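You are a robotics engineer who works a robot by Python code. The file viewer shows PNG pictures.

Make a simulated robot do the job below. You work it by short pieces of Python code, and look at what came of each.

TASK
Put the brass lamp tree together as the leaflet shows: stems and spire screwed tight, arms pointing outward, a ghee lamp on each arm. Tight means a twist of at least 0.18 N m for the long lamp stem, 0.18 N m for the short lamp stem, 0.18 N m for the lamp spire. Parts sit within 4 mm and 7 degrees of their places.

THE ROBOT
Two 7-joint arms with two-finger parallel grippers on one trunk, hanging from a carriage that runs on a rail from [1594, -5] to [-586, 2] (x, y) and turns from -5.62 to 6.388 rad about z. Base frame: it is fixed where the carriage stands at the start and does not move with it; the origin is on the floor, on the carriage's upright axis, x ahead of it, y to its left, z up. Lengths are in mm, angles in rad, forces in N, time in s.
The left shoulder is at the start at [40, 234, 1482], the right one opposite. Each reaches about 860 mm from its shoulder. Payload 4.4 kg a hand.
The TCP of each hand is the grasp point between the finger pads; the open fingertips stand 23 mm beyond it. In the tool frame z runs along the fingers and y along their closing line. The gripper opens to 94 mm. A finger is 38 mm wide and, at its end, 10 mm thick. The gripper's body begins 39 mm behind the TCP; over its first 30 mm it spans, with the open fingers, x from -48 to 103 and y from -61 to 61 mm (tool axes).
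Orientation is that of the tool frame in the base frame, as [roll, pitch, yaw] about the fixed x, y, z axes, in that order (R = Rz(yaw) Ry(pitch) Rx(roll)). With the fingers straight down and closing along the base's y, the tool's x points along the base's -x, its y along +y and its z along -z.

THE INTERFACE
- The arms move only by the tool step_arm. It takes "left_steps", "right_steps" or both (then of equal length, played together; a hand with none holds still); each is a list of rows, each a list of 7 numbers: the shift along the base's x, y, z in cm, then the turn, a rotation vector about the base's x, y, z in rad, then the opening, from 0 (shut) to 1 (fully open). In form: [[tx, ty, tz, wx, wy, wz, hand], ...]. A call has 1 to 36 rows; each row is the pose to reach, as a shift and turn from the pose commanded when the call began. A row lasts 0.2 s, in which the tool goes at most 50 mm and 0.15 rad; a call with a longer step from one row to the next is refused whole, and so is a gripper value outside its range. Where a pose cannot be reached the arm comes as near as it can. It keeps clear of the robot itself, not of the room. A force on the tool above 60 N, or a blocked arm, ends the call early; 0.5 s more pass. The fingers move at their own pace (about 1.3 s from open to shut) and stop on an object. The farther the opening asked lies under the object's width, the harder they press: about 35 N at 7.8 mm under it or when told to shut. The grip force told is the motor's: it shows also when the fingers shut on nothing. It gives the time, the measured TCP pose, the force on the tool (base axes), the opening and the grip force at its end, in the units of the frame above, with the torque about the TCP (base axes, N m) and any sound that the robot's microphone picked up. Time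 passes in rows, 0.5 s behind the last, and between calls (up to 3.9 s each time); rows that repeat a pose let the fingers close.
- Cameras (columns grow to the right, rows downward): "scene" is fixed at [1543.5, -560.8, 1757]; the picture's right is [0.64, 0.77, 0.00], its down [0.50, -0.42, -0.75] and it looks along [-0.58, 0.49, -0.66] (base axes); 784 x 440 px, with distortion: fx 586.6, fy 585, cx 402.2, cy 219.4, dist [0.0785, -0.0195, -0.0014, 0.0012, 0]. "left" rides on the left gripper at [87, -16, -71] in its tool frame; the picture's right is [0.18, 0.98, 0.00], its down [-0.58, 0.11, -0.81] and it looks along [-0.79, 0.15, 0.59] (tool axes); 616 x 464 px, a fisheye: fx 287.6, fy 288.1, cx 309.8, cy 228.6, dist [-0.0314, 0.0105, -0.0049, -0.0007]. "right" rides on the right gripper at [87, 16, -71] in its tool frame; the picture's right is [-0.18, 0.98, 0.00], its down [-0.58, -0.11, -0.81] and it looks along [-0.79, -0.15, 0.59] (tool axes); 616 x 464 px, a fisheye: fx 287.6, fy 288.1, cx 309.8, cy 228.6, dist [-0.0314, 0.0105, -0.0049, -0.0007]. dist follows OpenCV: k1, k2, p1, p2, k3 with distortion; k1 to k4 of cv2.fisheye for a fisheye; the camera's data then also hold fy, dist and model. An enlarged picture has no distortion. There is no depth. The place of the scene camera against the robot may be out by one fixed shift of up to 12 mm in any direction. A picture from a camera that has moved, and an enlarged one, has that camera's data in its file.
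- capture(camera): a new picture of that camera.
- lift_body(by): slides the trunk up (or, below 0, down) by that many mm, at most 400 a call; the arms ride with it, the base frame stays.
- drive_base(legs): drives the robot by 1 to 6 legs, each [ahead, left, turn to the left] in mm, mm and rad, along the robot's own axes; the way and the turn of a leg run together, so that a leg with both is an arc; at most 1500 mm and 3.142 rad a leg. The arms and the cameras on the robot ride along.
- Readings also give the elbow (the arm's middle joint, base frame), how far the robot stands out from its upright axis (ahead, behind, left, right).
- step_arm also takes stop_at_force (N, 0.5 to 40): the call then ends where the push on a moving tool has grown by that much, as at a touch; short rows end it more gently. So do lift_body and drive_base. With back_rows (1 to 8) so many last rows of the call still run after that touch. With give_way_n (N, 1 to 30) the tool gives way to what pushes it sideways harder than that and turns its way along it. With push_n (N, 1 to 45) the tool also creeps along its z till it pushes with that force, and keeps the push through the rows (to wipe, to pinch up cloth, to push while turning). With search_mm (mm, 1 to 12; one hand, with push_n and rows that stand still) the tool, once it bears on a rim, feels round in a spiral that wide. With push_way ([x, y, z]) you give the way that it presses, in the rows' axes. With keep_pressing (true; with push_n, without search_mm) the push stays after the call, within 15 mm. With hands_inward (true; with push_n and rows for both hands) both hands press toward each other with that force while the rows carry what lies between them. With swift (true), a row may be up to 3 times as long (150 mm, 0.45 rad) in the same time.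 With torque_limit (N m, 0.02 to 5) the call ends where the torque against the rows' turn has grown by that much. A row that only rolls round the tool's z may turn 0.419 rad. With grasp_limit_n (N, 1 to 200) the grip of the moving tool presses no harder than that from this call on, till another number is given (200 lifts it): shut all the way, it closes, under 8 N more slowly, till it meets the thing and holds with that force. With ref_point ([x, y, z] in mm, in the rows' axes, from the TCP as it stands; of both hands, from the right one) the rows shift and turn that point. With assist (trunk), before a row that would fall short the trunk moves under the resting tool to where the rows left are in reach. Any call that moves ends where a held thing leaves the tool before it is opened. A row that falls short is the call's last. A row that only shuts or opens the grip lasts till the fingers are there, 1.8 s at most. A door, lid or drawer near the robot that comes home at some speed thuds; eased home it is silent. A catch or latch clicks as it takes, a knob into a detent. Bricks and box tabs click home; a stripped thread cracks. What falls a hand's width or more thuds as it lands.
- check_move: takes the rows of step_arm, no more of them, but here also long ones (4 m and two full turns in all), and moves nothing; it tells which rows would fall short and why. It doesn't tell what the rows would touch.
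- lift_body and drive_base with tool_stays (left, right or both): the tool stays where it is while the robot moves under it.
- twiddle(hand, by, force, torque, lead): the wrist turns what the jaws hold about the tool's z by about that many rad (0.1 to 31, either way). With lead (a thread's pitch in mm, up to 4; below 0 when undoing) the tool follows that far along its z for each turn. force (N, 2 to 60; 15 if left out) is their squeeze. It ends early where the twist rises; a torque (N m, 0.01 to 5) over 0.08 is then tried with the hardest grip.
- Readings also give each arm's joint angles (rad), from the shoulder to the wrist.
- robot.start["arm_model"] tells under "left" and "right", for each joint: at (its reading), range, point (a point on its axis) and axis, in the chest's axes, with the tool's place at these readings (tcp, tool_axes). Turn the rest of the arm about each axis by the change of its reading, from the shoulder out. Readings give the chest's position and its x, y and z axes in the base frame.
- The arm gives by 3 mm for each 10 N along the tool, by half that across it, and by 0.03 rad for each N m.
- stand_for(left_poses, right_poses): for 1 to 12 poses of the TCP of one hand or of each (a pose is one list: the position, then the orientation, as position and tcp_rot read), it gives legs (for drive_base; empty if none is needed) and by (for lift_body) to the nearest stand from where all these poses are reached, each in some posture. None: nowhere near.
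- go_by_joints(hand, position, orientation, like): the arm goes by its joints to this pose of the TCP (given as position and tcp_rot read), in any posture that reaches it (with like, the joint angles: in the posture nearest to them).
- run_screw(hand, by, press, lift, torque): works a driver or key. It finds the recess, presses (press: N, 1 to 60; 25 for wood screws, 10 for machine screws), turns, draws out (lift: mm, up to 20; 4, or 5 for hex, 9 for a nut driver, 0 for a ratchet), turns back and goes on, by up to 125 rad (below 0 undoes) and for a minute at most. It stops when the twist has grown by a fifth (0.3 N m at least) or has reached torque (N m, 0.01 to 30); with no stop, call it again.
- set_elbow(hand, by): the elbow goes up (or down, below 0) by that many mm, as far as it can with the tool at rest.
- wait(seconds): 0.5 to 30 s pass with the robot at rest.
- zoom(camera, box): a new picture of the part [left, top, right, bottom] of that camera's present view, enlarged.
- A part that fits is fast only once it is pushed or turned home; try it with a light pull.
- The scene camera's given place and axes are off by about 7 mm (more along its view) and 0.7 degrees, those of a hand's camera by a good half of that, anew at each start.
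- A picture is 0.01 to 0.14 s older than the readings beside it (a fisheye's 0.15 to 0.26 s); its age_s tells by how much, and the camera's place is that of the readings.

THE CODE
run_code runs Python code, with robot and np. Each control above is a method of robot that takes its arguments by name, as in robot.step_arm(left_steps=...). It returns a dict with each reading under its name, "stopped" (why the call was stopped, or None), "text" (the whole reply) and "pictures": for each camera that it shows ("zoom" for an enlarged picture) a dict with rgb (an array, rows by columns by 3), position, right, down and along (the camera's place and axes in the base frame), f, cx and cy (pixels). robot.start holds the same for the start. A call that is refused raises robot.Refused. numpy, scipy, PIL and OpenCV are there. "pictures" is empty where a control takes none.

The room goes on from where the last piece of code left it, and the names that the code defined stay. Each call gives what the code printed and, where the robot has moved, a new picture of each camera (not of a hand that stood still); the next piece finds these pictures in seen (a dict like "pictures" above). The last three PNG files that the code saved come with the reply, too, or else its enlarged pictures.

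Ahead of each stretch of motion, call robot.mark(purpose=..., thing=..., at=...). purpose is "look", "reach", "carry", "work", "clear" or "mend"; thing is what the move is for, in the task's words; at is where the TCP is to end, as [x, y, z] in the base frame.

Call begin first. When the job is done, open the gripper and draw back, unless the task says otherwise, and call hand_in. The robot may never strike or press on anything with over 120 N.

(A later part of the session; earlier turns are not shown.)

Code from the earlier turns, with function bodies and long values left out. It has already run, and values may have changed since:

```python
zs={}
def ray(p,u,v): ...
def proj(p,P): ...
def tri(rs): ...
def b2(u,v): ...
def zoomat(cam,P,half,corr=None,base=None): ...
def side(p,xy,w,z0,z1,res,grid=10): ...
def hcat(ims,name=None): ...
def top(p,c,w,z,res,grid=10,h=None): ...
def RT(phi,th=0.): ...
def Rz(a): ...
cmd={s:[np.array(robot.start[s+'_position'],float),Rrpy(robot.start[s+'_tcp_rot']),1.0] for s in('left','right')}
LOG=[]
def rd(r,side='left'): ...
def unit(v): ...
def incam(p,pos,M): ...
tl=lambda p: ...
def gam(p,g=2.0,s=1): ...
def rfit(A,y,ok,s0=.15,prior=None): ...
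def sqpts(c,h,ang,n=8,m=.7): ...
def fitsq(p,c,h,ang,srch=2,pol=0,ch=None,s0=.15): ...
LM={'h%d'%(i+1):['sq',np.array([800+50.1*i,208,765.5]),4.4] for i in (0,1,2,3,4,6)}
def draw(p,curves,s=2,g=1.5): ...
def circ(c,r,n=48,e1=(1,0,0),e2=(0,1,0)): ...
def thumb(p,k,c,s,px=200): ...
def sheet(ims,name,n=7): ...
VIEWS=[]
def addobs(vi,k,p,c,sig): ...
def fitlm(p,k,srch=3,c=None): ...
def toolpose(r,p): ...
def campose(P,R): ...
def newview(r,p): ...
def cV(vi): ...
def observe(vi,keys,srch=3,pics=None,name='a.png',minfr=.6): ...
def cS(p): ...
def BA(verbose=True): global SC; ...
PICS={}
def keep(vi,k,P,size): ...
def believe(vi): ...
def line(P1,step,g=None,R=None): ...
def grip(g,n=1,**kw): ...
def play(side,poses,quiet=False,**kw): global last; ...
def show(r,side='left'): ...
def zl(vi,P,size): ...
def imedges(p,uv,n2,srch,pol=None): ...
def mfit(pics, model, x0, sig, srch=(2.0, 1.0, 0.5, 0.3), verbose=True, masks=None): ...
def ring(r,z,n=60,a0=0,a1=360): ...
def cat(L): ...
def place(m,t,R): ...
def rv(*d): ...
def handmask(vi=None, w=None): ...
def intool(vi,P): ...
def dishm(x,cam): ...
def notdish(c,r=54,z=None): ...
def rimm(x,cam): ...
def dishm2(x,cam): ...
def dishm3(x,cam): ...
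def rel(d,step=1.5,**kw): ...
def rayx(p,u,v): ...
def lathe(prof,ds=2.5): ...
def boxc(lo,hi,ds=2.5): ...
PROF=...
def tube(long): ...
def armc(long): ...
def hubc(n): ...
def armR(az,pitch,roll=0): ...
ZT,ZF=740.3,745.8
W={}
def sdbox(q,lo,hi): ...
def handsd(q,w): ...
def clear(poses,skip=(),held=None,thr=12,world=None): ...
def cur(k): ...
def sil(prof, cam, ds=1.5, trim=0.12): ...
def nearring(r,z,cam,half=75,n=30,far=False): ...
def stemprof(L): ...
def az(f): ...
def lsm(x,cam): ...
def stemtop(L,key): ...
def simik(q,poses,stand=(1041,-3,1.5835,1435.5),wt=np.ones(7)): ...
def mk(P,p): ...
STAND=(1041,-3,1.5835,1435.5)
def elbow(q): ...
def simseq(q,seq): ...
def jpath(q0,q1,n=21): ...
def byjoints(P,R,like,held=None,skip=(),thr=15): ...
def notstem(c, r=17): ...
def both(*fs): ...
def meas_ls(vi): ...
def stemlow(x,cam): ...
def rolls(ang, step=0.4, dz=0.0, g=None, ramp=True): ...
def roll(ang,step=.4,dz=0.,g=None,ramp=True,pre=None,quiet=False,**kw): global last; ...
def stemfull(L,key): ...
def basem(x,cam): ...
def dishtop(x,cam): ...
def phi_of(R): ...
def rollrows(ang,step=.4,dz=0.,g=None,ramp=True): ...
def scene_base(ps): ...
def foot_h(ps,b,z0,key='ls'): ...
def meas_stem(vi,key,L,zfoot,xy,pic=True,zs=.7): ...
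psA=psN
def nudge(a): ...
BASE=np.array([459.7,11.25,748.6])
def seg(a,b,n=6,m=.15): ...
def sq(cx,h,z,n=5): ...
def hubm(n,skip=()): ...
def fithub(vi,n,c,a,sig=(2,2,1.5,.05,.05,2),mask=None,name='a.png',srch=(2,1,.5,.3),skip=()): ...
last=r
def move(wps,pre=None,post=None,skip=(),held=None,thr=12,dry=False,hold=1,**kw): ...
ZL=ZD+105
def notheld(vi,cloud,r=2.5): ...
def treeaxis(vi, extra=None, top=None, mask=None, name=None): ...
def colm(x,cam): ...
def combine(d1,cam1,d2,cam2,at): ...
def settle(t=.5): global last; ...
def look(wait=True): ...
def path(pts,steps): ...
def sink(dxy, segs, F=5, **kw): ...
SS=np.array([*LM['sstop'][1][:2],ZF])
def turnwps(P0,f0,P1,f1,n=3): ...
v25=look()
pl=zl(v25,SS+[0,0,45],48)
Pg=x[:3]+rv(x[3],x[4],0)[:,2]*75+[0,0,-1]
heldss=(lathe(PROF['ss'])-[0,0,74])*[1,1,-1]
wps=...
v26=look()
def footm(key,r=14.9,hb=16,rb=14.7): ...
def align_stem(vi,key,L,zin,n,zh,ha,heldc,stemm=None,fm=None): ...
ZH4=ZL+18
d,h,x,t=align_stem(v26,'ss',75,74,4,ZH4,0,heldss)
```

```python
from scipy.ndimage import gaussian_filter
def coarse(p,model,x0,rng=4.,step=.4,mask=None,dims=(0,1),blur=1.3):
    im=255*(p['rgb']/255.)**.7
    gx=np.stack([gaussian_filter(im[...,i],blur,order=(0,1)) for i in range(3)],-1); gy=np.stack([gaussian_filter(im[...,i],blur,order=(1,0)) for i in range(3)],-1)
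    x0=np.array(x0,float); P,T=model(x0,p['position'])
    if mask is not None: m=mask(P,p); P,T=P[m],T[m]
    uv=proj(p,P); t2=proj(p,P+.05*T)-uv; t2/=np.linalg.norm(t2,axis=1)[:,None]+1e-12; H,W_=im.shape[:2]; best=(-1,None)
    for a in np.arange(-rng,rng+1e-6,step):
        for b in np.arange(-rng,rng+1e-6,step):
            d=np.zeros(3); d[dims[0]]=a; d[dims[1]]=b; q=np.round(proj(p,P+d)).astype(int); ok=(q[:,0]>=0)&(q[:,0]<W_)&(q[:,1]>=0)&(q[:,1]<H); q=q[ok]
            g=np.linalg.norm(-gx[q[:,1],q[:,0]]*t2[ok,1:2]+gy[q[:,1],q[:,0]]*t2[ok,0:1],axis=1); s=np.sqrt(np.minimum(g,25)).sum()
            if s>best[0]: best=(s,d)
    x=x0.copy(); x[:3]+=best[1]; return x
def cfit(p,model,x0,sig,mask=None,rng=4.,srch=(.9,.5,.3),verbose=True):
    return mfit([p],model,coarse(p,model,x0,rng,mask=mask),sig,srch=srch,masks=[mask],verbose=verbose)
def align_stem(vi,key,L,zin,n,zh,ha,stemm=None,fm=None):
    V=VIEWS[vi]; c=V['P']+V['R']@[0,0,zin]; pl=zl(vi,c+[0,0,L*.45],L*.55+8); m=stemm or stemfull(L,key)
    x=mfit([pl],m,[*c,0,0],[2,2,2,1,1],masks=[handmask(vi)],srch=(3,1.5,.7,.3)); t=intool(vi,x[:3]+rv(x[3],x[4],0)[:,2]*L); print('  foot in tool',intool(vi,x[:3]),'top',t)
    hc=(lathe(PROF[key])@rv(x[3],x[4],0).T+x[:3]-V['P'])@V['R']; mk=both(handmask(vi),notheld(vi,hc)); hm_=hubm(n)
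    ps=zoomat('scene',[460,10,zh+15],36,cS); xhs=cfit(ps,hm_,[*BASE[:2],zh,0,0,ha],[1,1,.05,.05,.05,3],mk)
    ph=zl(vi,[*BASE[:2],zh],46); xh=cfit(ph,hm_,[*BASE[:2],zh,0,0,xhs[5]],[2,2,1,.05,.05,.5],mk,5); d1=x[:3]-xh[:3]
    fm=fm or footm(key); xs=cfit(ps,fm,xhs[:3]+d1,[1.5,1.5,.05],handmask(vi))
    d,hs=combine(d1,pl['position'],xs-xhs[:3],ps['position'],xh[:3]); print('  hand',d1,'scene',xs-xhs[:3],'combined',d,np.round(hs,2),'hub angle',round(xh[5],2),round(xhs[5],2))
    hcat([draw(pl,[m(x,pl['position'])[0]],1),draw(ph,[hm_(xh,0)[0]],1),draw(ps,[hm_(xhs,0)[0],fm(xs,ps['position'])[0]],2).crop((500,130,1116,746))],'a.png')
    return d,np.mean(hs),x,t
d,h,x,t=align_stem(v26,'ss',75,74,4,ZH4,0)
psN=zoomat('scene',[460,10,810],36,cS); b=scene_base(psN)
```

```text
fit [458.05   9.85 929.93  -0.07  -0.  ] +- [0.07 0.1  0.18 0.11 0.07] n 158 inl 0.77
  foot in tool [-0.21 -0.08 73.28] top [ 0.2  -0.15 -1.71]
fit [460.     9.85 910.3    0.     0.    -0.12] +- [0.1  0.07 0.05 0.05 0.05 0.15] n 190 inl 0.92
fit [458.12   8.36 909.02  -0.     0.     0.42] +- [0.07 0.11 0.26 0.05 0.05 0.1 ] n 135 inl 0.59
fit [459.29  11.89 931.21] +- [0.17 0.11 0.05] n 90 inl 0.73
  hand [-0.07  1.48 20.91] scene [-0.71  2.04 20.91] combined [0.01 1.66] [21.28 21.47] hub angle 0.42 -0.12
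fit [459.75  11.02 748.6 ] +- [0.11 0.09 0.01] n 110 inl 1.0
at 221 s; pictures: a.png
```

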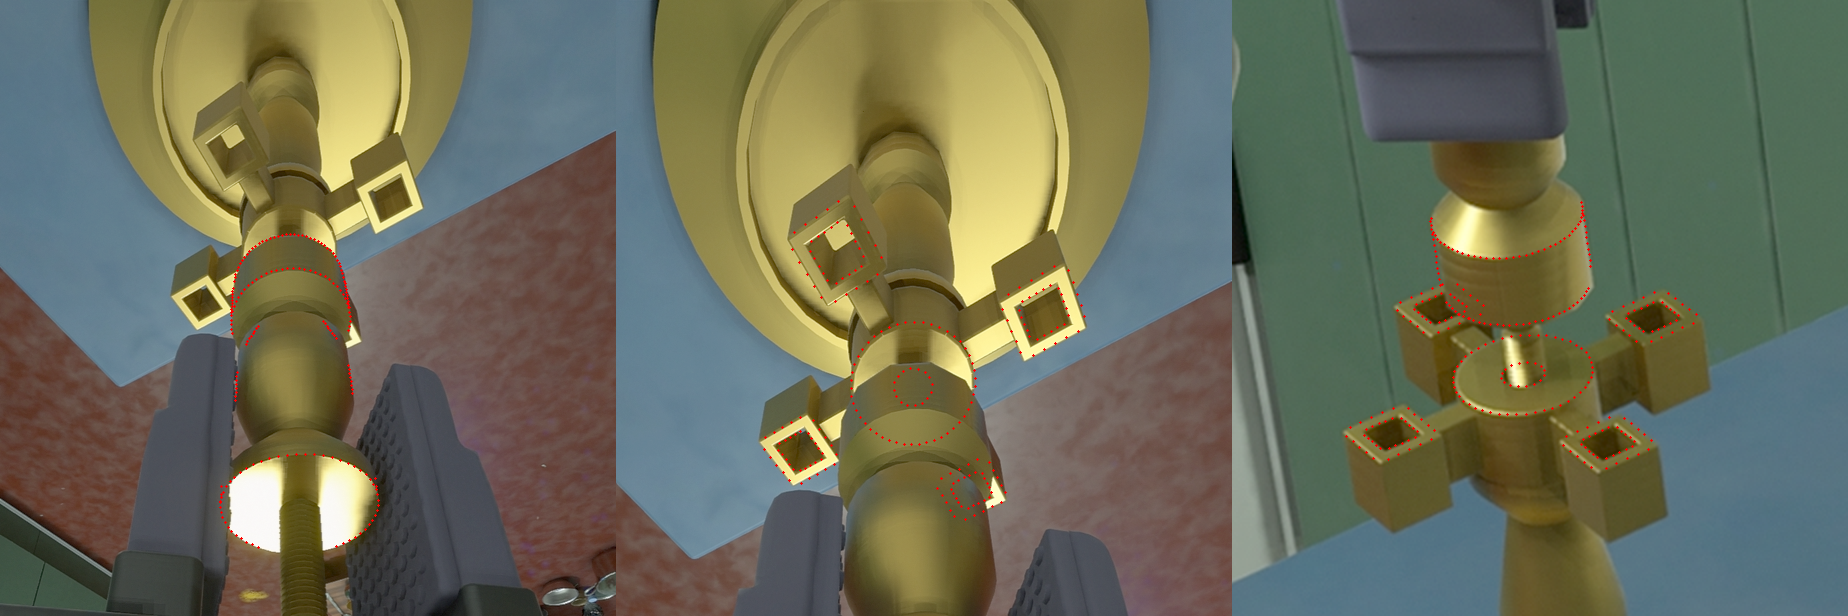

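```python
r=sink([0,-1.35,-3],[(4.5,2.2),(12,.9)],F=6); print(r.get("left joints allow a turn about the tool's z of"))
```

```text
t 225.6 STOP: stopped in row 18 (left hand): the force on the tool changed by as much as was asked; the commanded pose now lies on the row's line, as far along as the tool got | [459.    9.3 987.9] meas-cmd [-0.7  -0.78  0.05] mrad [ 4. -4. -6.] F [1.1, -1.3, -2.9] T [0.0, 0.0, -0.04] w 29.3 gf 34.9 
    q [-0.833, 0.255, 0.967, 1.936, 0.789, -1.541, 1.712] el [690.1, -221.2, 1183.7]
    went -14.9
[4.887, -4.712]
at 226 s; pictures: scene, left
```

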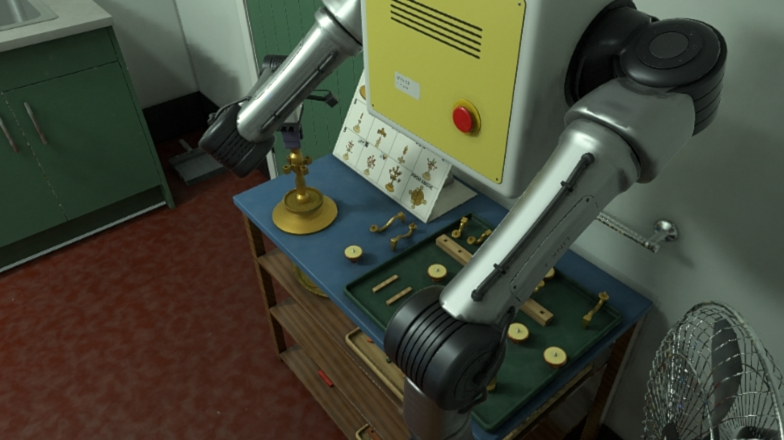

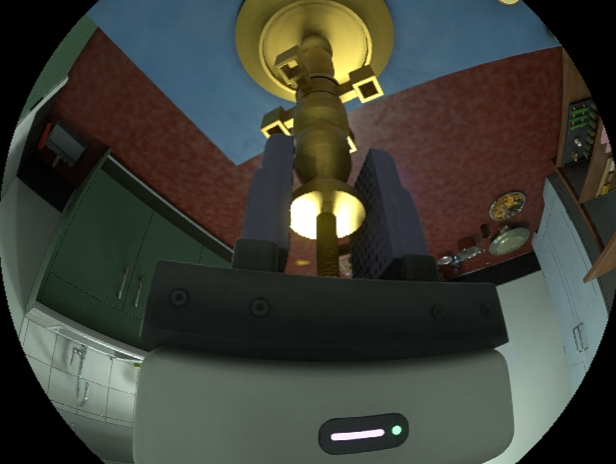

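```python
robot.mark(purpose='work',thing='short lamp stem',at=[459.7,10.5,984])
def foot_z(key,z0,zh,n=4,ha=0,fm=None,vi=None,pic='a.png'):
    ps=zoomat('scene',[460,10,zh+15],36,cS); P,R=rd(last); VIEWS.append(dict(kind='tmp',P=P,R=R)); hm=handmask(len(VIEWS)-1)
    xhs=cfit(ps,hubm(n),[*BASE[:2],zh,0,0,ha],[1,1,.05,.05,.05,3],both(hm,notstem(np.array([460,10,zh+20.]),16)),2,verbose=False); fm=fm or footm(key)
    xs=mfit([ps],fm,[xhs[0],xhs[1],z0],[.15,.15,2],masks=[hm],verbose=False); print('  hub',xhs[[0,1,5]],'gap',round(xs[2]-zh,2))
    if pic: draw(ps,[hubm(n)(xhs,0)[0],fm(xs,ps['position'])[0]],2).crop((500,130,1116,746)).save(pic)
    return xs[2]-zh,xhs
g0,_=foot_z('ss',ZH4+6,ZH4,pic=None)
P,R,g=cmd['left']; r=play('left',[(P+[0,0,-1.5],R,0.)],grasp_limit_n=18)
r=roll(4.6,.3,dz=-.9,torque_limit=.15)
g1,_=foot_z('ss',ZH4+g0-1.5,ZH4)
rows,ps=rollrows(-7.2); Q=simik(last['left_joint angles'],ps,STAND); print(Q[-1],elbow(Q[-1]),robot.check_move(left_steps=rows)['text'])
```

```text
hub [459.95   9.83  -0.11] gap 5.96
t 226.1   | [458.9   9.3 987.9] meas-cmd [-0.8  -0.55  0.3 ] mrad [ 4. -4. -6.] F [1.9, -2.0, 0.6] T [0.02, 0.0, 0.01] w 29.7 gf 18.1 
    q [-0.833, 0.255, 0.967, 1.936, 0.789, -1.541, 1.712] el [690.1, -221.2, 1183.7]
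t 229.9   | [460.1  11.2 987.4] meas-cmd [0.4  1.35 0.7 ] mrad [ 0.  1. -4.] F [3.2, -0.6, 1.6] T [0.13, -0.06, 0.03] w 29.7 gf 18.3 
    q [-1.037, 0.41, 0.824, 1.939, 0.913, -1.33, -2.697] el [640.3, -248.5, 1246.5]
    turned 4.6
  hub [459.94   9.84  -0.13] gap 4.99
Traceback (most recent call last):
  File "code80", line 13, in <module>
    rows,ps=rollrows(-7.2); Q=simik(last['left_joint angles'],ps,STAND); print(Q[-1],elbow(Q[-1]),robot.check_move(left_steps=rows)['text'])
                                                                                                  ~~~~~~~~~~~~~~~~^^^^^^^^^^^^^^^^^
Refused: 7.0 is not a number from -6.98132 to 6.98132
at 230 s; pictures: scene, left, a.png
```

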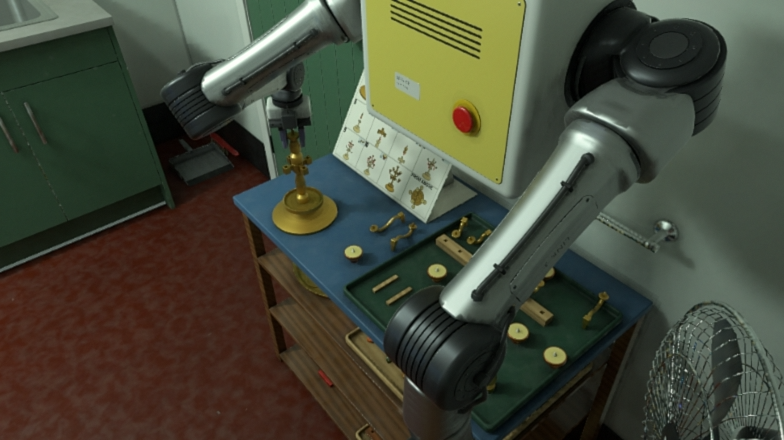

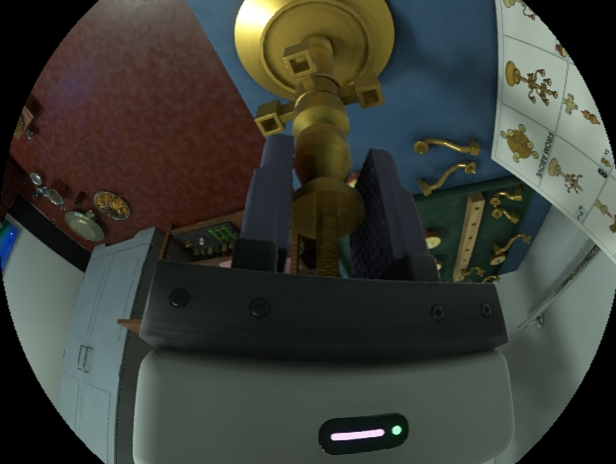

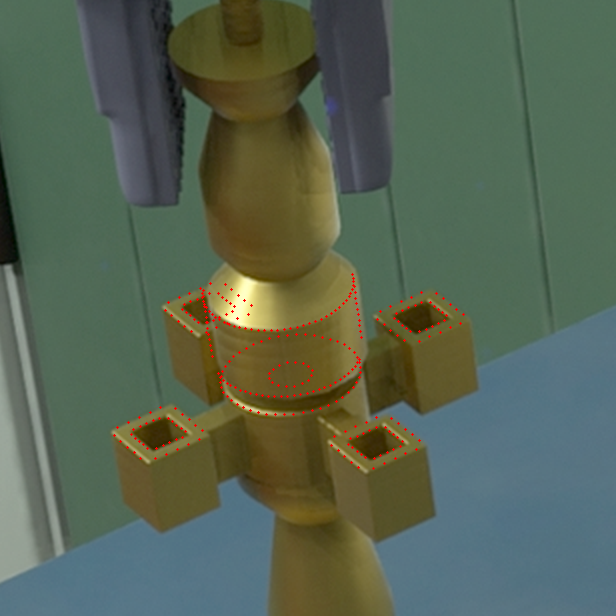

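```python
rows,ps=rollrows(-6.9); Q=simik(last['left_joint angles'],ps,STAND); print(Q[-1],elbow(Q[-1]),robot.check_move(left_steps=rows)['text'])
el=np.array([elbow(q) for q in Q]); print(el.min(0),el.max(0))
if el[:,1].max()<250:
    P,R,g=cmd['left']; r=play('left',[(P+[.35,-.1,.3],R,.42)],quiet=True)
    r=roll(-6.9,.4,g=.42)
    v27=look(); x,t=meas_stem(v27,'ss',75,ZH4+4.2,[459.9,10.2],zs=1.5)
```

```text
[ 0.71  0.26  2.19  1.93 -0.7  -1.63  2.29] [ 681.46  250.02 1154.48] every row is in reach
[ 650.58 -241.77 1061.62] [ 774.85  250.02 1233.23]
at 230 s; pictures: scene
```

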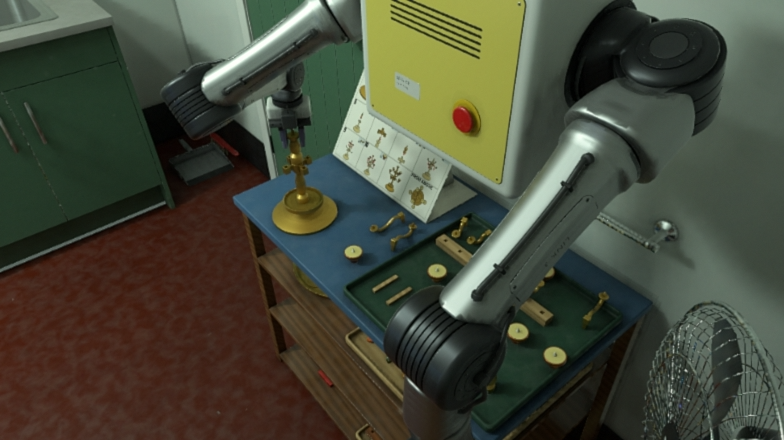

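```python
P,R,g=cmd['left']; r=play('left',[(P+[.35,-.1,.3],R,.42)],quiet=True)
r=roll(-5.3,.4,pre=.42)
v27=look(); x,t=meas_stem(v27,'ss',75,ZH4+4.2,[459.9,10.2],zs=1.5)
```

```text
t 234.7   | [458.7   9.6 985.6] meas-cmd [-1.35 -0.15 -1.4 ] mrad [4. 2. 5.] F [-0.3, -0.4, -0.5] T [-0.01, 0.0, -0.03] w 39.5 gf 0.2 
    q [0.372, 0.084, 1.937, 1.934, -0.387, -1.85, 1.059] el [744.5, 156.1, 1082.2]
    turned -5.3
fit [459.13   8.67 914.7   -0.07  -0.08] +- [0.06 0.1  0.13 0.09 0.06] n 188 inl 0.73
  foot in tool [-0.16  0.12 71.59] top [ 0.1  -0.07 -3.41] world [-0.07  0.09  3.41]
at 235 s; pictures: scene, left, a.png
```

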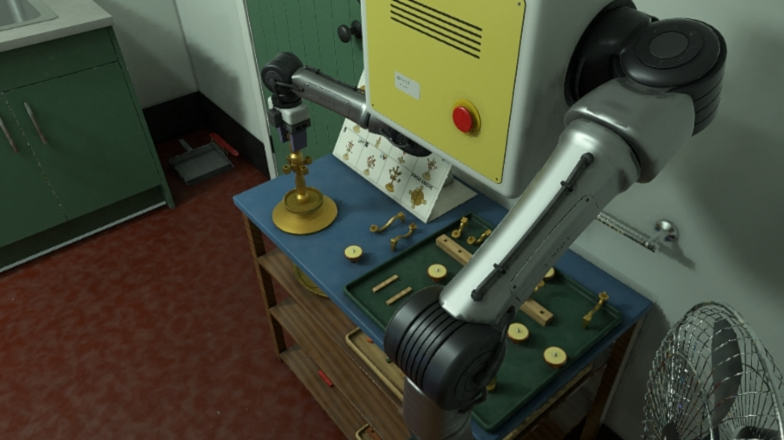

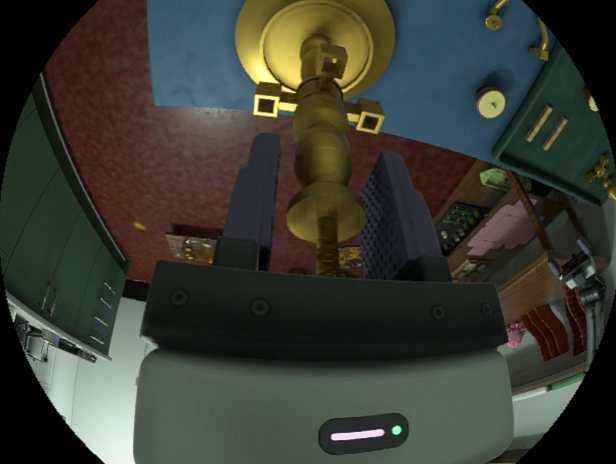

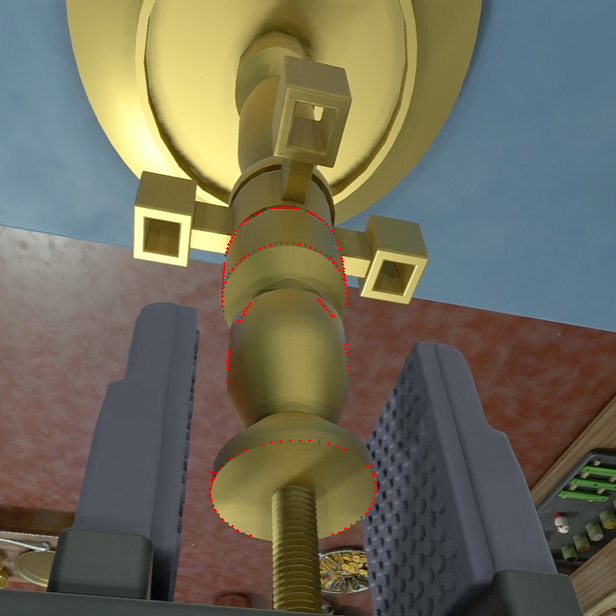

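```python
def stroke(ang,step=.3,lim=.15):
    return roll(ang,step,dz=-ang*1.25/(2*np.pi),pre=0.,torque_limit=lim)
def windback(ang,g=.42,ymax=235):
    rows,ps=rollrows(-ang); el=np.array([elbow(q) for q in simik(last['left_joint angles'],ps,STAND)])
    if el[:,1].max()>ymax: raise RuntimeError('elbow would reach y %.0f'%el[:,1].max())
    return roll(-ang,.4,pre=g)
gap=g1
for i in range(3):
    r=stroke(5.3); gap,xh=foot_z('ss',ZH4+gap-1.05,ZH4)
    if r['stopped'] or abs(r['left_force'][0])+abs(r['left_force'][1])>9: break
    r=windback(5.3)
```

```text
t 240.2   | [459.1  10.  985.5] meas-cmd [-0.95  0.25 -0.45] mrad [ 0. -3. -7.] F [3.3, 1.2, 1.4] T [0.0, 0.05, 0.03] w 29.7 gf 17.2 
    q [-0.998, 0.379, 0.843, 1.934, 0.892, -1.368, -2.733] el [647.4, -241.8, 1232.6]
    turned 5.3
  hub [459.94   9.82  -0.13] gap 3.95
t 244.3   | [459.3   9.4 985.2] meas-cmd [-0.75 -0.35 -0.75] mrad [-1.  2. -1.] F [-0.1, 0.6, 0.6] T [0.01, 0.01, 0.03] w 39.8 gf 0.0 
    q [0.368, 0.082, 1.93, 1.93, -0.387, -1.848, 1.061] el [742.7, 157.5, 1086.9]
    turned -5.3
t 249.3   | [460.4  11.  983.5] meas-cmd [ 0.35  1.25 -1.39] mrad [-3. -2. -4.] F [1.7, 0.7, -0.8] T [-0.01, 0.02, -0.02] w 29.0 gf 16.1 
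    q [-1.002, 0.386, 0.836, 1.929, 0.892, -1.36, -2.726] el [647.2, -242.2, 1234.6]
    turned 5.3
  hub [459.95   9.82  -0.14] gap 2.85
t 253.5   | [459.9  10.5 983.5] meas-cmd [-0.15  0.75 -1.39] mrad [2. 2. 2.] F [0.3, -0.2, -0.2] T [-0.02, 0.02, -0.02] w 39.3 gf 0.1 
    q [0.358, 0.077, 1.925, 1.927, -0.374, -1.85, 1.077] el [746.7, 152.5, 1084.0]
    turned -5.3
t 258.9   | [459.1   9.1 983.6] meas-cmd [-0.95 -0.65 -0.24] mrad [-2. -1.  1.] F [1.7, 0.5, 0.0] T [-0.03, 0.01, 0.0] w 28.9 gf 16.3 
    q [-1.004, 0.386, 0.831, 1.925, 0.894, -1.351, -2.721] el [648.3, -241.3, 1234.2]
    turned 5.3
  hub [459.95   9.84  -0.15] gap 1.78
t 263.0   | [459.3   9.2 982.9] meas-cmd [-0.75 -0.55 -0.94] mrad [1. 5. 1.] F [0.6, 0.6, 0.0] T [0.0, -0.01, 0.02] w 39.8 gf 0.0 
    q [0.354, 0.075, 1.92, 1.927, -0.37, -1.848, 1.082] el [747.5, 152.2, 1082.5]
    turned -5.3
at 263 s; pictures: scene, a.png
```

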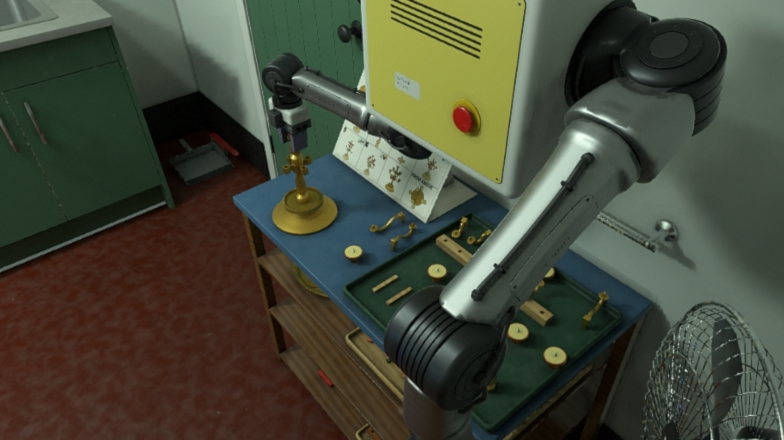

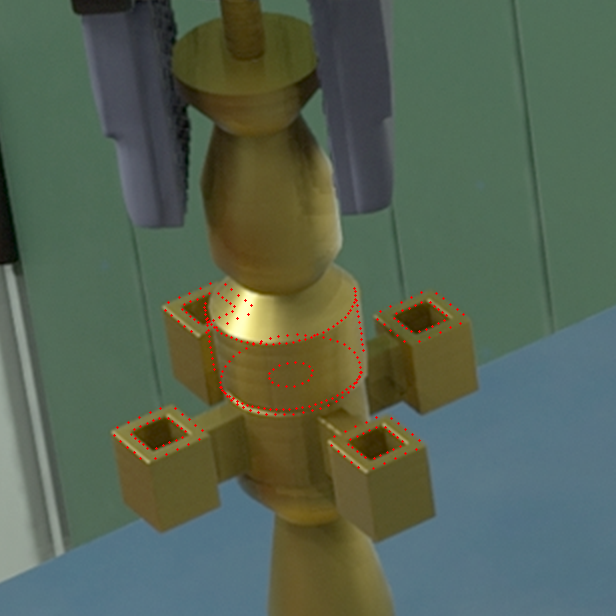

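```python
def seat(fast,slow,lim=.14,sstep=.07):
    global last
    P,R,g=cmd['left']; a=list(np.linspace(0,fast,int(np.ceil(fast/.28))+1)[1:]); a=[a[0]/2]+a
    rest=36-1-len(a); n=min(rest,int(np.ceil(slow/sstep))); a+=list(fast+np.arange(1,n+1)*slow/n)
    rows=[[0,0,0,0,0,0,0.]]+[[0.,0.,float(-x*1.25/6.283/10),0.,0.,float(-x),0.] for x in a]
    r=robot.step_arm(left_steps=rows,torque_limit=lim); last=r; LOG.append(r); done=a[-1]
    if r['stopped']:
        M=R.T@rd(r)[1]; b=np.arctan2(M[1,0],M[0,0]); done=b+2*np.pi*round((fast-b)/(2*np.pi))
    cmd['left']=[P+[0,0,-done*1.25/6.283],Rz(-done)@R,0.]; show(r); print('    turned',round(done,2)); return r
r=seat(4.2,1.25); gap,xh=foot_z('ss',ZH4+.9,ZH4)
```

```text
t 269.3 STOP: stopped in row 26 (left hand): the torque grew by the amount asked; the commanded pose is now the measured one | [459.   10.5 982. ] meas-cmd [-1.05  0.75 -0.9 ] mrad [-2.  2.  0.] F [0.8, 0.5, 0.0] T [0.01, -0.04, -0.1] w 28.7 gf 16.4 
    q [-0.883, 0.291, 0.911, 1.923, 0.812, -1.473, -2.257] el [676.8, -229.3, 1195.7]
    turned 4.73
  hub [459.98   9.85  -0.15] gap 0.95
at 269 s; pictures: scene, left, a.png
```

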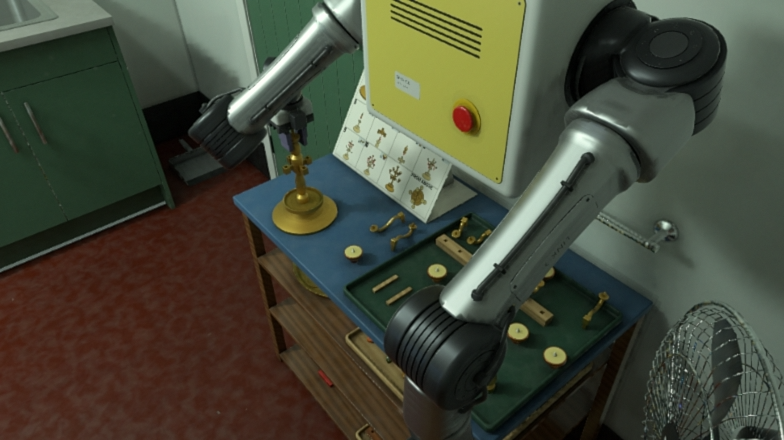

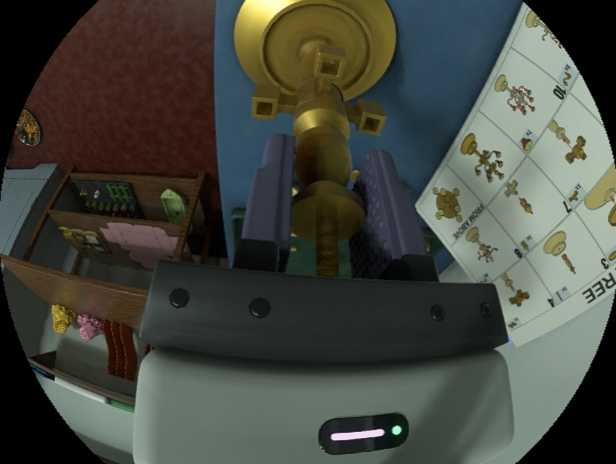

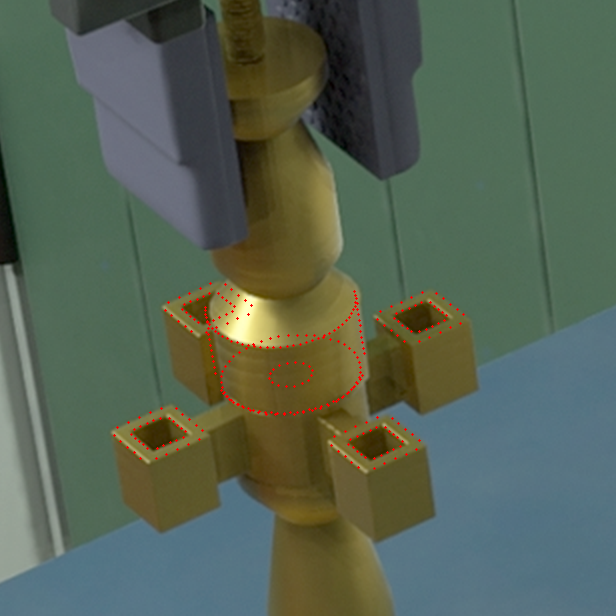

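```python
def tighten(target=.25,first=.022):
    P,R,g=cmd['left']; r=play('left',[(P,R,0.),(P,Rz(-first/2)@R,0.),(P,Rz(-first)@R,0.)],grasp_limit_n=200,quiet=True); print('T',r['left_torque'],'gf',r['left_gripper_force'],'yaw',r['left_tcp_rot'][2])
    for i in range(8):
        T=r['left_torque'][2]
        if T>=target: break
        r=nudge(float(np.clip((target+.04-T)/18,.004,.012)))
    return r
print('yaw',last['left_tcp_rot'][2]); r=tighten()
```

```text
yaw 3.129
T [-0.06, 0.02, 0.15] gf 34.2 yaw 3.118
nudge 0.007777777777777777 T [-0.07, -0.02, 0.19] F [1.9, 2.6, 0.9] yaw 3.108 q7 -2.274
nudge 0.005555555555555554 T [-0.05, 0.03, 0.17] F [1.5, 2.5, 0.9] yaw 3.104 q7 -2.276
nudge 0.0066666666666666645 T [-0.01, 0.01, 0.16] F [0.8, 0.1, 0.8] yaw 3.1 q7 -2.279
nudge 0.007222222222222221 T [0.0, 0.01, 0.19] F [2.2, 1.7, 0.3] yaw 3.092 q7 -2.286
nudge 0.005555555555555554 T [0.01, 0.04, 0.18] F [0.4, 1.1, 0.7] yaw 3.085 q7 -2.292
nudge 0.0061111111111111106 T [-0.02, 0.01, 0.17] F [-0.1, 0.2, 0.3] yaw 3.079 q7 -2.295
nudge 0.0066666666666666645 T [0.0, -0.02, 0.22] F [0.7, -0.4, 0.8] yaw 3.074 q7 -2.299
nudge 0.004 T [-0.03, 0.03, 0.2] F [1.4, 2.4, 0.3] yaw 3.067 q7 -2.306
at 275 s; pictures: scene, left
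```

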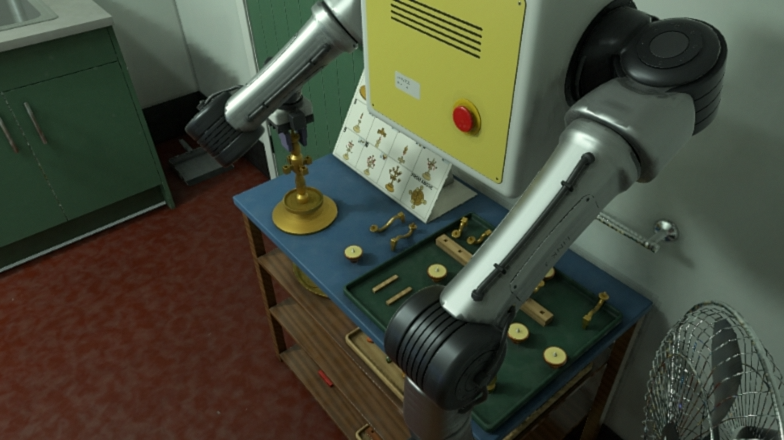

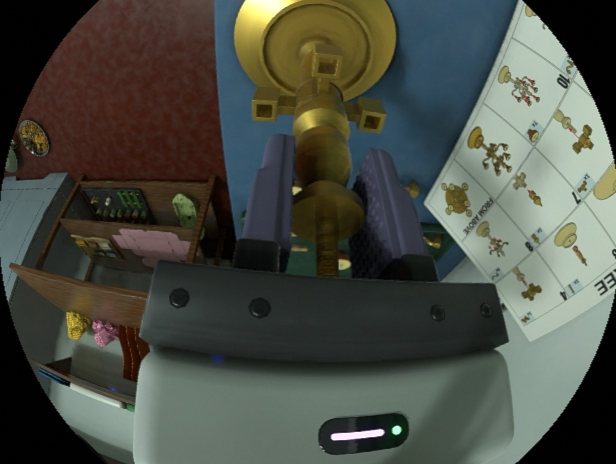

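```python
gap,xh=foot_z('ss',ZH4+.9,ZH4)
psN=zoomat('scene',[460,10,810],36,cS); b=scene_base(psN)
hcat([top(psA,BASE,60,794.5,.16,0),top(psN,BASE,60,794.5,.16,0)],'b.png')
```

```text
hub [459.96   9.84  -0.69] gap 0.92
fit [459.71  11.01 748.6 ] +- [0.11 0.09 0.01] n 110 inl 1.0
at 275 s; pictures: a.png, b.png
```

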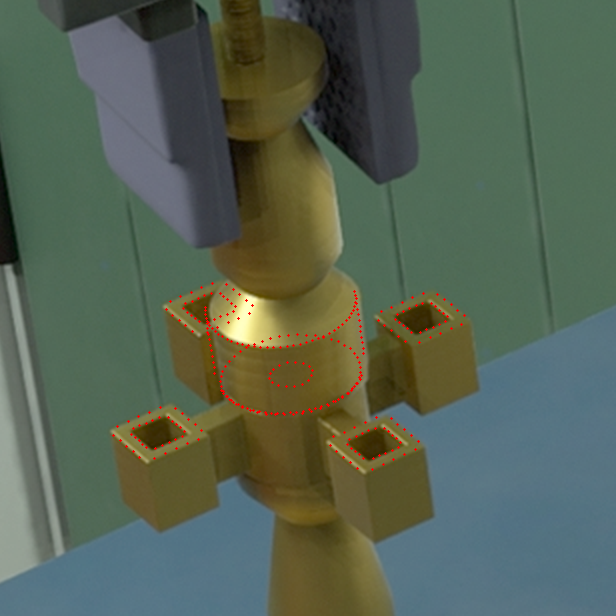

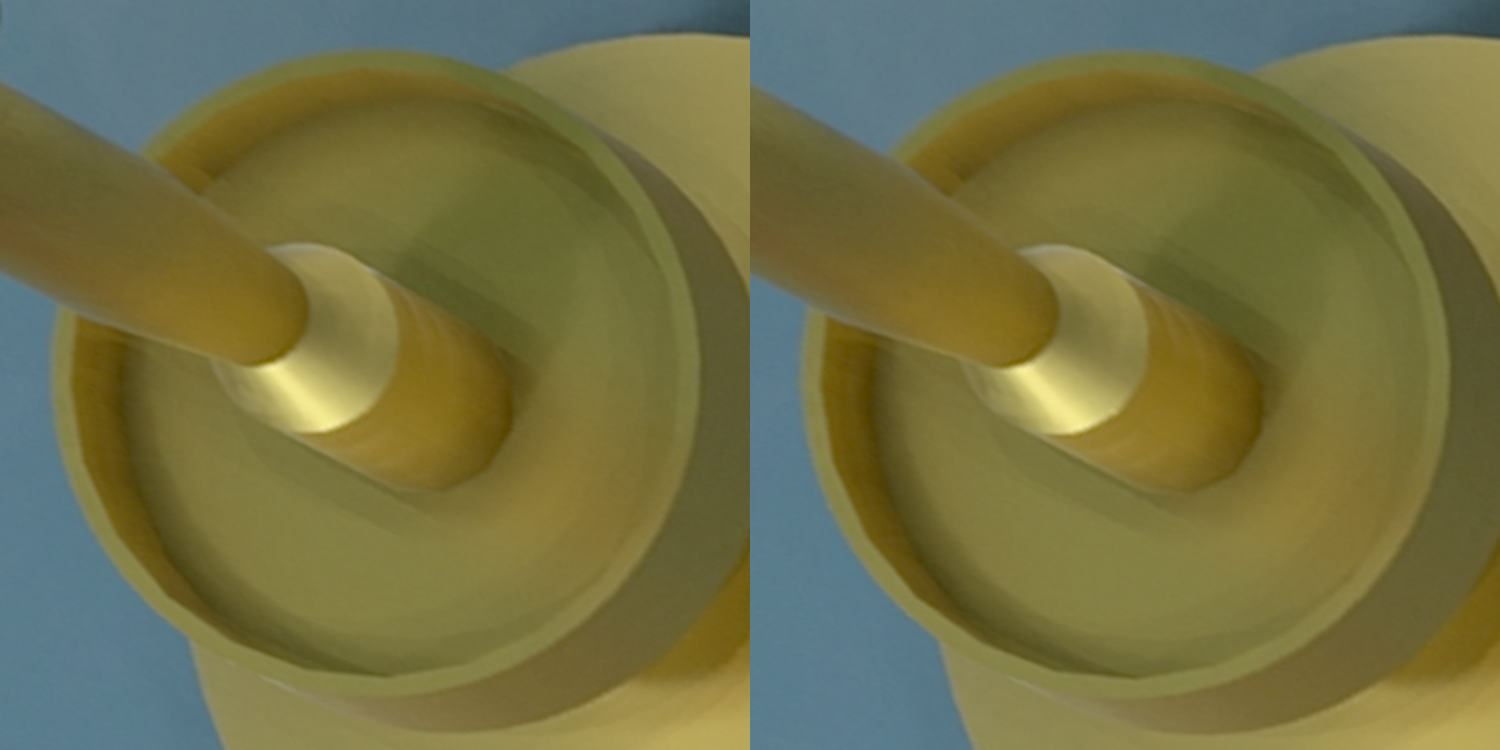

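```python
r=roll(.12,.03,ramp=False); 
if r['left_torque'][2]<.25: r=roll(.06,.03,ramp=False)
gap,xh=foot_z('ss',ZH4+.9,ZH4,ha=-1)
```

```text
t 275.8   | [459.   10.5 981.9] meas-cmd [-1.05  0.75 -1.  ] mrad [-1.  3. 11.] F [0.4, 0.8, 0.5] T [-0.06, 0.05, 0.33] w 28.5 gf 34.4 
    q [-0.927, 0.325, 0.881, 1.923, 0.84, -1.429, -2.395] el [665.6, -233.6, 1210.2]
    turned 0.12
  hub [459.96   9.84  -1.21] gap 0.93
at 276 s; pictures: scene, left, a.png
```

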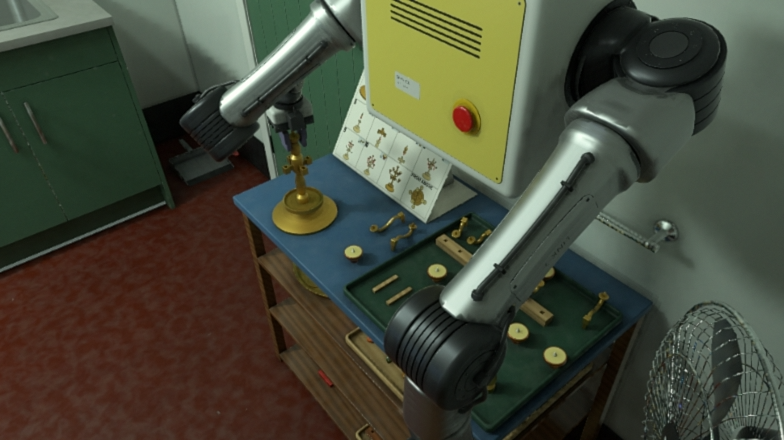

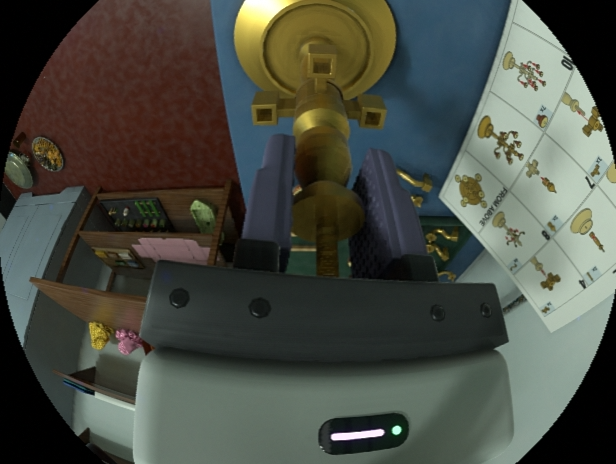

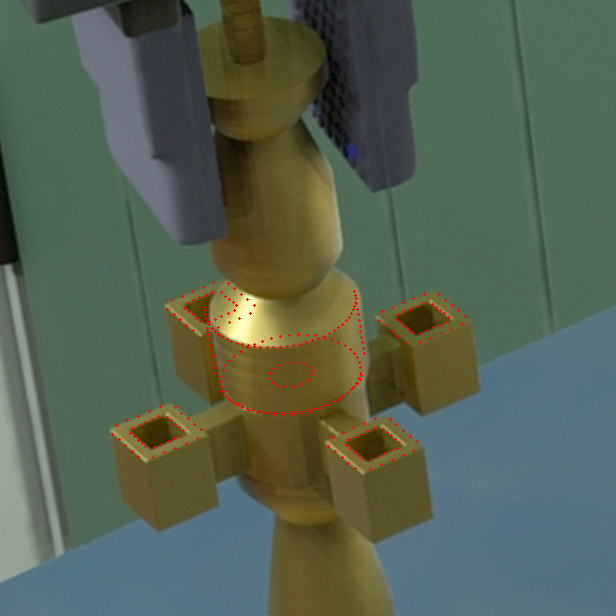

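```python
AX=np.array([459.9,10.3]); ZS=ZH4+75
W['hub4']=hubc(4)@Rz(np.radians(-1)).T+[*AX,ZL]; W['ss']=lathe(PROF['ss'])+[*AX,ZH4]
H3=LM['hub3'][1]; print(H3)
robot.mark(purpose='reach',thing='three-way hub',at=[float(H3[0]+9.5),float(H3[1]),771])
P,R,g=cmd['left']; cmd['left'][0]=np.array([459.9,10.3,982.3])
wps=[dict(P=[462,10.3,1056],R=RT(phi_of(R)+8),g=.6,b=22),dict(P=[850,5,930],R=RT(-115),g=.8),dict(P=[H3[0]+9.5,H3[1],850],R=RT(-90),b=30),dict(P=[H3[0]+9.5,H3[1],810],v=20)]
r=move(wps,pre=.46,blend=70)
v28=look()
p=zl(v28,H3,44); m=hubm(3); x=cfit(p,m,[*H3,0,0,-.2],[2,2,1.5,.05,.05,2],handmask(v28)); print(intool(v28,x[:3])); h3=x.copy()
psp=zl(v28,[1140,-12,780],42); hcat([draw(p,[m(x,0)[0]],1),gam(psp,1.4),side(psp,[1140,-12],25,735,825,.146,5)],'a.png')
```

```text
[1061.49    2.26  764.15]
  clearances: [('ss', 'body', 6.0, 0), ('spire', 'finger', 6.3, 21), ('ss', 'finger', 6.7, 0)] rows 22
t 284.6   | [1070.9    1.7  809.2] meas-cmd [-0.09 -0.56 -0.8 ] mrad [-1.  3. -1.] F [0.2, 0.4, 0.2] T [0.0, 0.01, 0.01] w 75.7 gf 0.1 
    q [-0.571, 0.042, -0.909, 1.593, -0.445, -1.225, 0.981] el [814.7, -149.9, 1108.6]
fit [1061.69    2.9   764.      0.      0.     -0.33] +- [0.05 0.08 0.12 0.05 0.05 0.06] n 184 inl 0.96
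[-1.12  9.29 46.16]
at 285 s; pictures: scene, left, a.png
```

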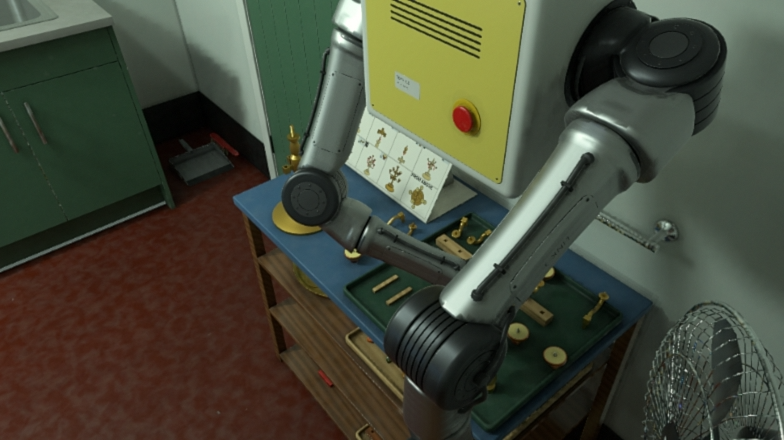

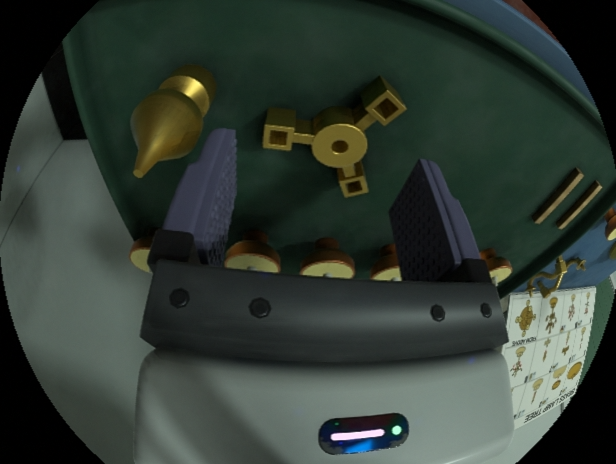

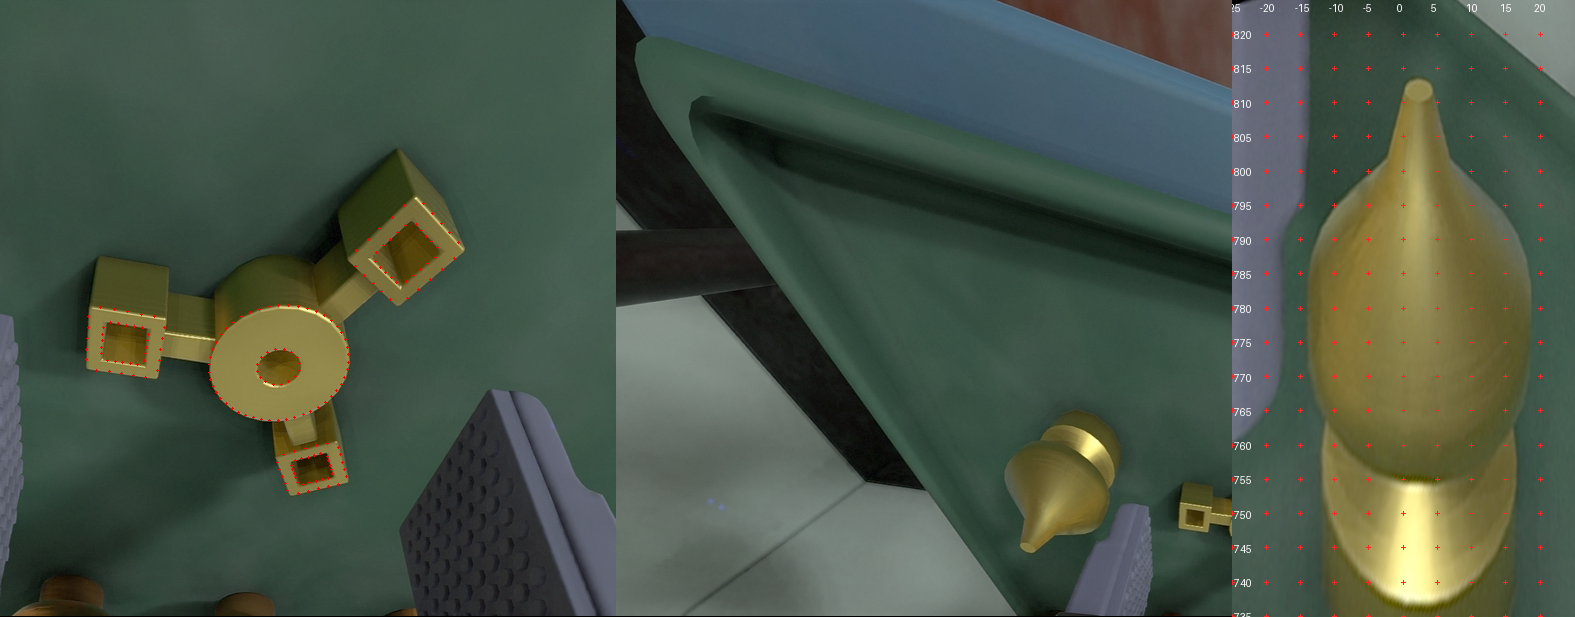

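```python
X,e=tri([ray(psp,412,546),ray(cS(zs['E']),*b2(876,585))]); print('spire tip',X,e); SP=np.array([X[0],X[1],ZF]); W['spire']=lathe(PROF['spire'])+SP; PICS['spire']=[(v28,psp)]
believe(v28); Rg=RT(-90+h3[5]); Pg=h3[:3]+9.45*az(h3[5])+[0,0,6.8]
r=move([dict(P=Pg+[0,0,25],R=Rg,g=.72,v=10),dict(P=Pg,v=14)],post=0.,thr=10)
r=grip(0)
del W['hub3']; heldh=((hubc(3)@Rz(np.radians(h3[5])).T+[h3[0],h3[1],h3[2]-18])-Pg)@Rg
Rp_=RT(-90+120-.5); off=Rg.T@(h3[:3]-Pg); Ph=np.array([*AX,ZS+30+18+9])-Rp_@off; print(off,Ph)
robot.mark(purpose='carry',thing='three-way hub',at=[float(Ph[0]),float(Ph[1]),float(ZS+25)])
if 53<r['left_gripper_width']<60:
    r=move([dict(P=Pg+[0,0,70],b=40),dict(P=[800,10,990],R=RT(-45)),dict(P=[600,15,1070],R=RT(0)),dict(P=Ph+[0,0,22],R=Rp_,b=15),dict(P=Ph,v=12)],held=heldh,blend=80,w=.14)
    v29=look()
```

```text
spire tip [1141.35  -13.89  811.95] [0.01546562539271509, 0.01546562539269975]
  clearances: [('floor', 'finger', 2.0, 3), ('hub3', 'finger', 3.7, 2), ('spire', 'finger', 6.5, 2)] rows 4
t 287.5   | [1071.3    3.9  770.4] meas-cmd [ 0.16  1.06 -0.4 ] mrad [-7. -5.  2.] F [-0.5, -0.5, -0.2] T [0.01, 0.09, 0.03] w 56.9 gf 34.9 
    q [-0.522, 0.019, -0.887, 1.443, -0.421, -1.121, 0.998] el [825.6, -133.6, 1100.8]
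t 287.8   | [1071.4    3.9  770.4] meas-cmd [ 0.26  1.06 -0.4 ] mrad [-7. -5.  4.] F [-0.2, -0.2, -0.7] T [-0.02, 0.03, 0.02] w 56.9 gf 35.2 
    q [-0.522, 0.019, -0.887, 1.443, -0.421, -1.119, 0.998] el [825.6, -133.6, 1100.8]
    {'left_mean force': [-0.23, 0.81, 0.08], 'right_mean force': [-0.04, -0.02, 0.12]}
[-0.    9.45  6.8 ] [ 455.25   18.52 1049.1 ]
  clearances: [('floor', 'held', 8.0, 0), ('floor', 'finger', 9.8, 0), ('ss', 'finger', 10.8, 22)] rows 23
Traceback (most recent call last):
  File "code89", line 10, in <module>
    r=move([dict(P=Pg+[0,0,70],b=40),dict(P=[800,10,990],R=RT(-45)),dict(P=[600,15,1070],R=RT(0)),dict(P=Ph+[0,0,22],R=Rp_,b=15),dict(P=Ph,v=12)],held=heldh,blend=80,w=.14)
  File "code68", line 8, in move
    if 'every row is in reach' not in t: raise RuntimeError(t)
                                         ^^^^^^^^^^^^^^^^^^^^^
RuntimeError: left hand would fall short: row 12, 13, 14, 15, 16, 17 (row 12: joint 1, 4 at its end (1 is at the shoulder); short by 33.0 mm and 0.122 rad; another posture of the arm reaches the last pose; with assist the robot looks for a place from which the rows are in reach)
at 288 s; pictures: scene, left
```

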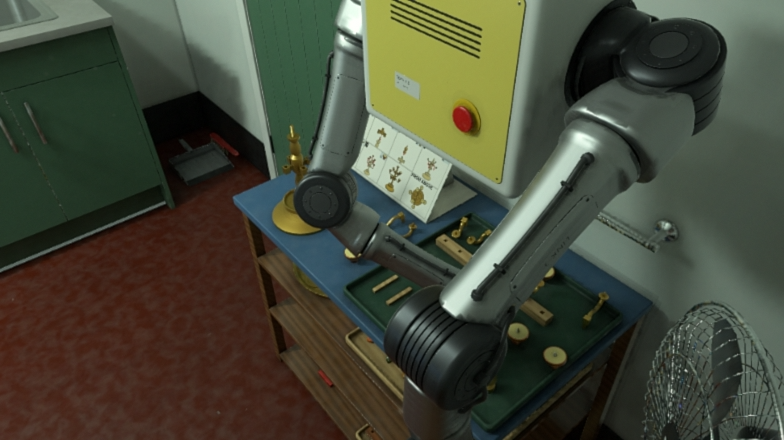

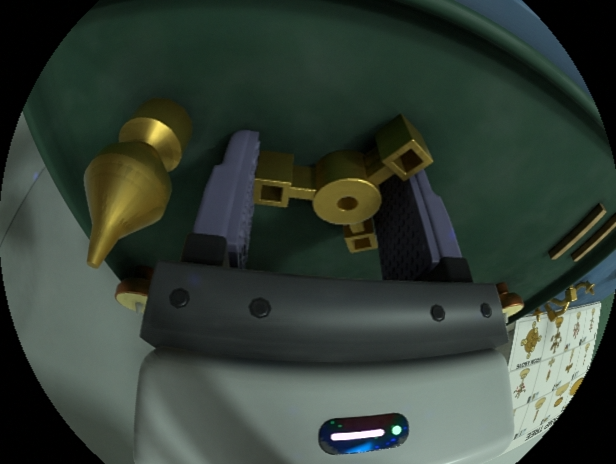

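```python
vq=look(False); psp2=zl(vq,SP+[0,0,35],40); PICS['spire'].append((vq,psp2)); side(psp2,SP,22,735,820,.09,5).save('b.png')
wps=[dict(P=Pg+[0,0,65],b=40),dict(P=[800,40,890],R=RT(-50)),dict(P=[620,40,990],R=RT(-10)),dict(P=[545,28,1062],R=RT(15),b=40),dict(P=Ph+[0,0,20],R=Rp_,b=15),dict(P=Ph,v=12)]
r=move(wps,held=heldh,blend=80,w=.14,thr=20)
v29=look()
```

```text
clearances: [('floor', 'held', 8.5, 0), ('floor', 'finger', 10.3, 0), ('ss', 'finger', 10.8, 21), ('ss', 'held', 13.5, 21)] rows 22
t 292.7   | [ 454.8   17.6 1048.6] meas-cmd [-0.45 -0.92 -0.5 ] mrad [1. 1. 4.] F [0.0, 0.3, -1.6] T [0.01, -0.01, 0.01] w 56.9 gf 34.7 
    q [-0.874, 0.302, 1.052, 2.054, 0.871, -1.667, 1.435] el [672.3, -225.9, 1201.7]
at 293 s; pictures: scene, left, b.png
```

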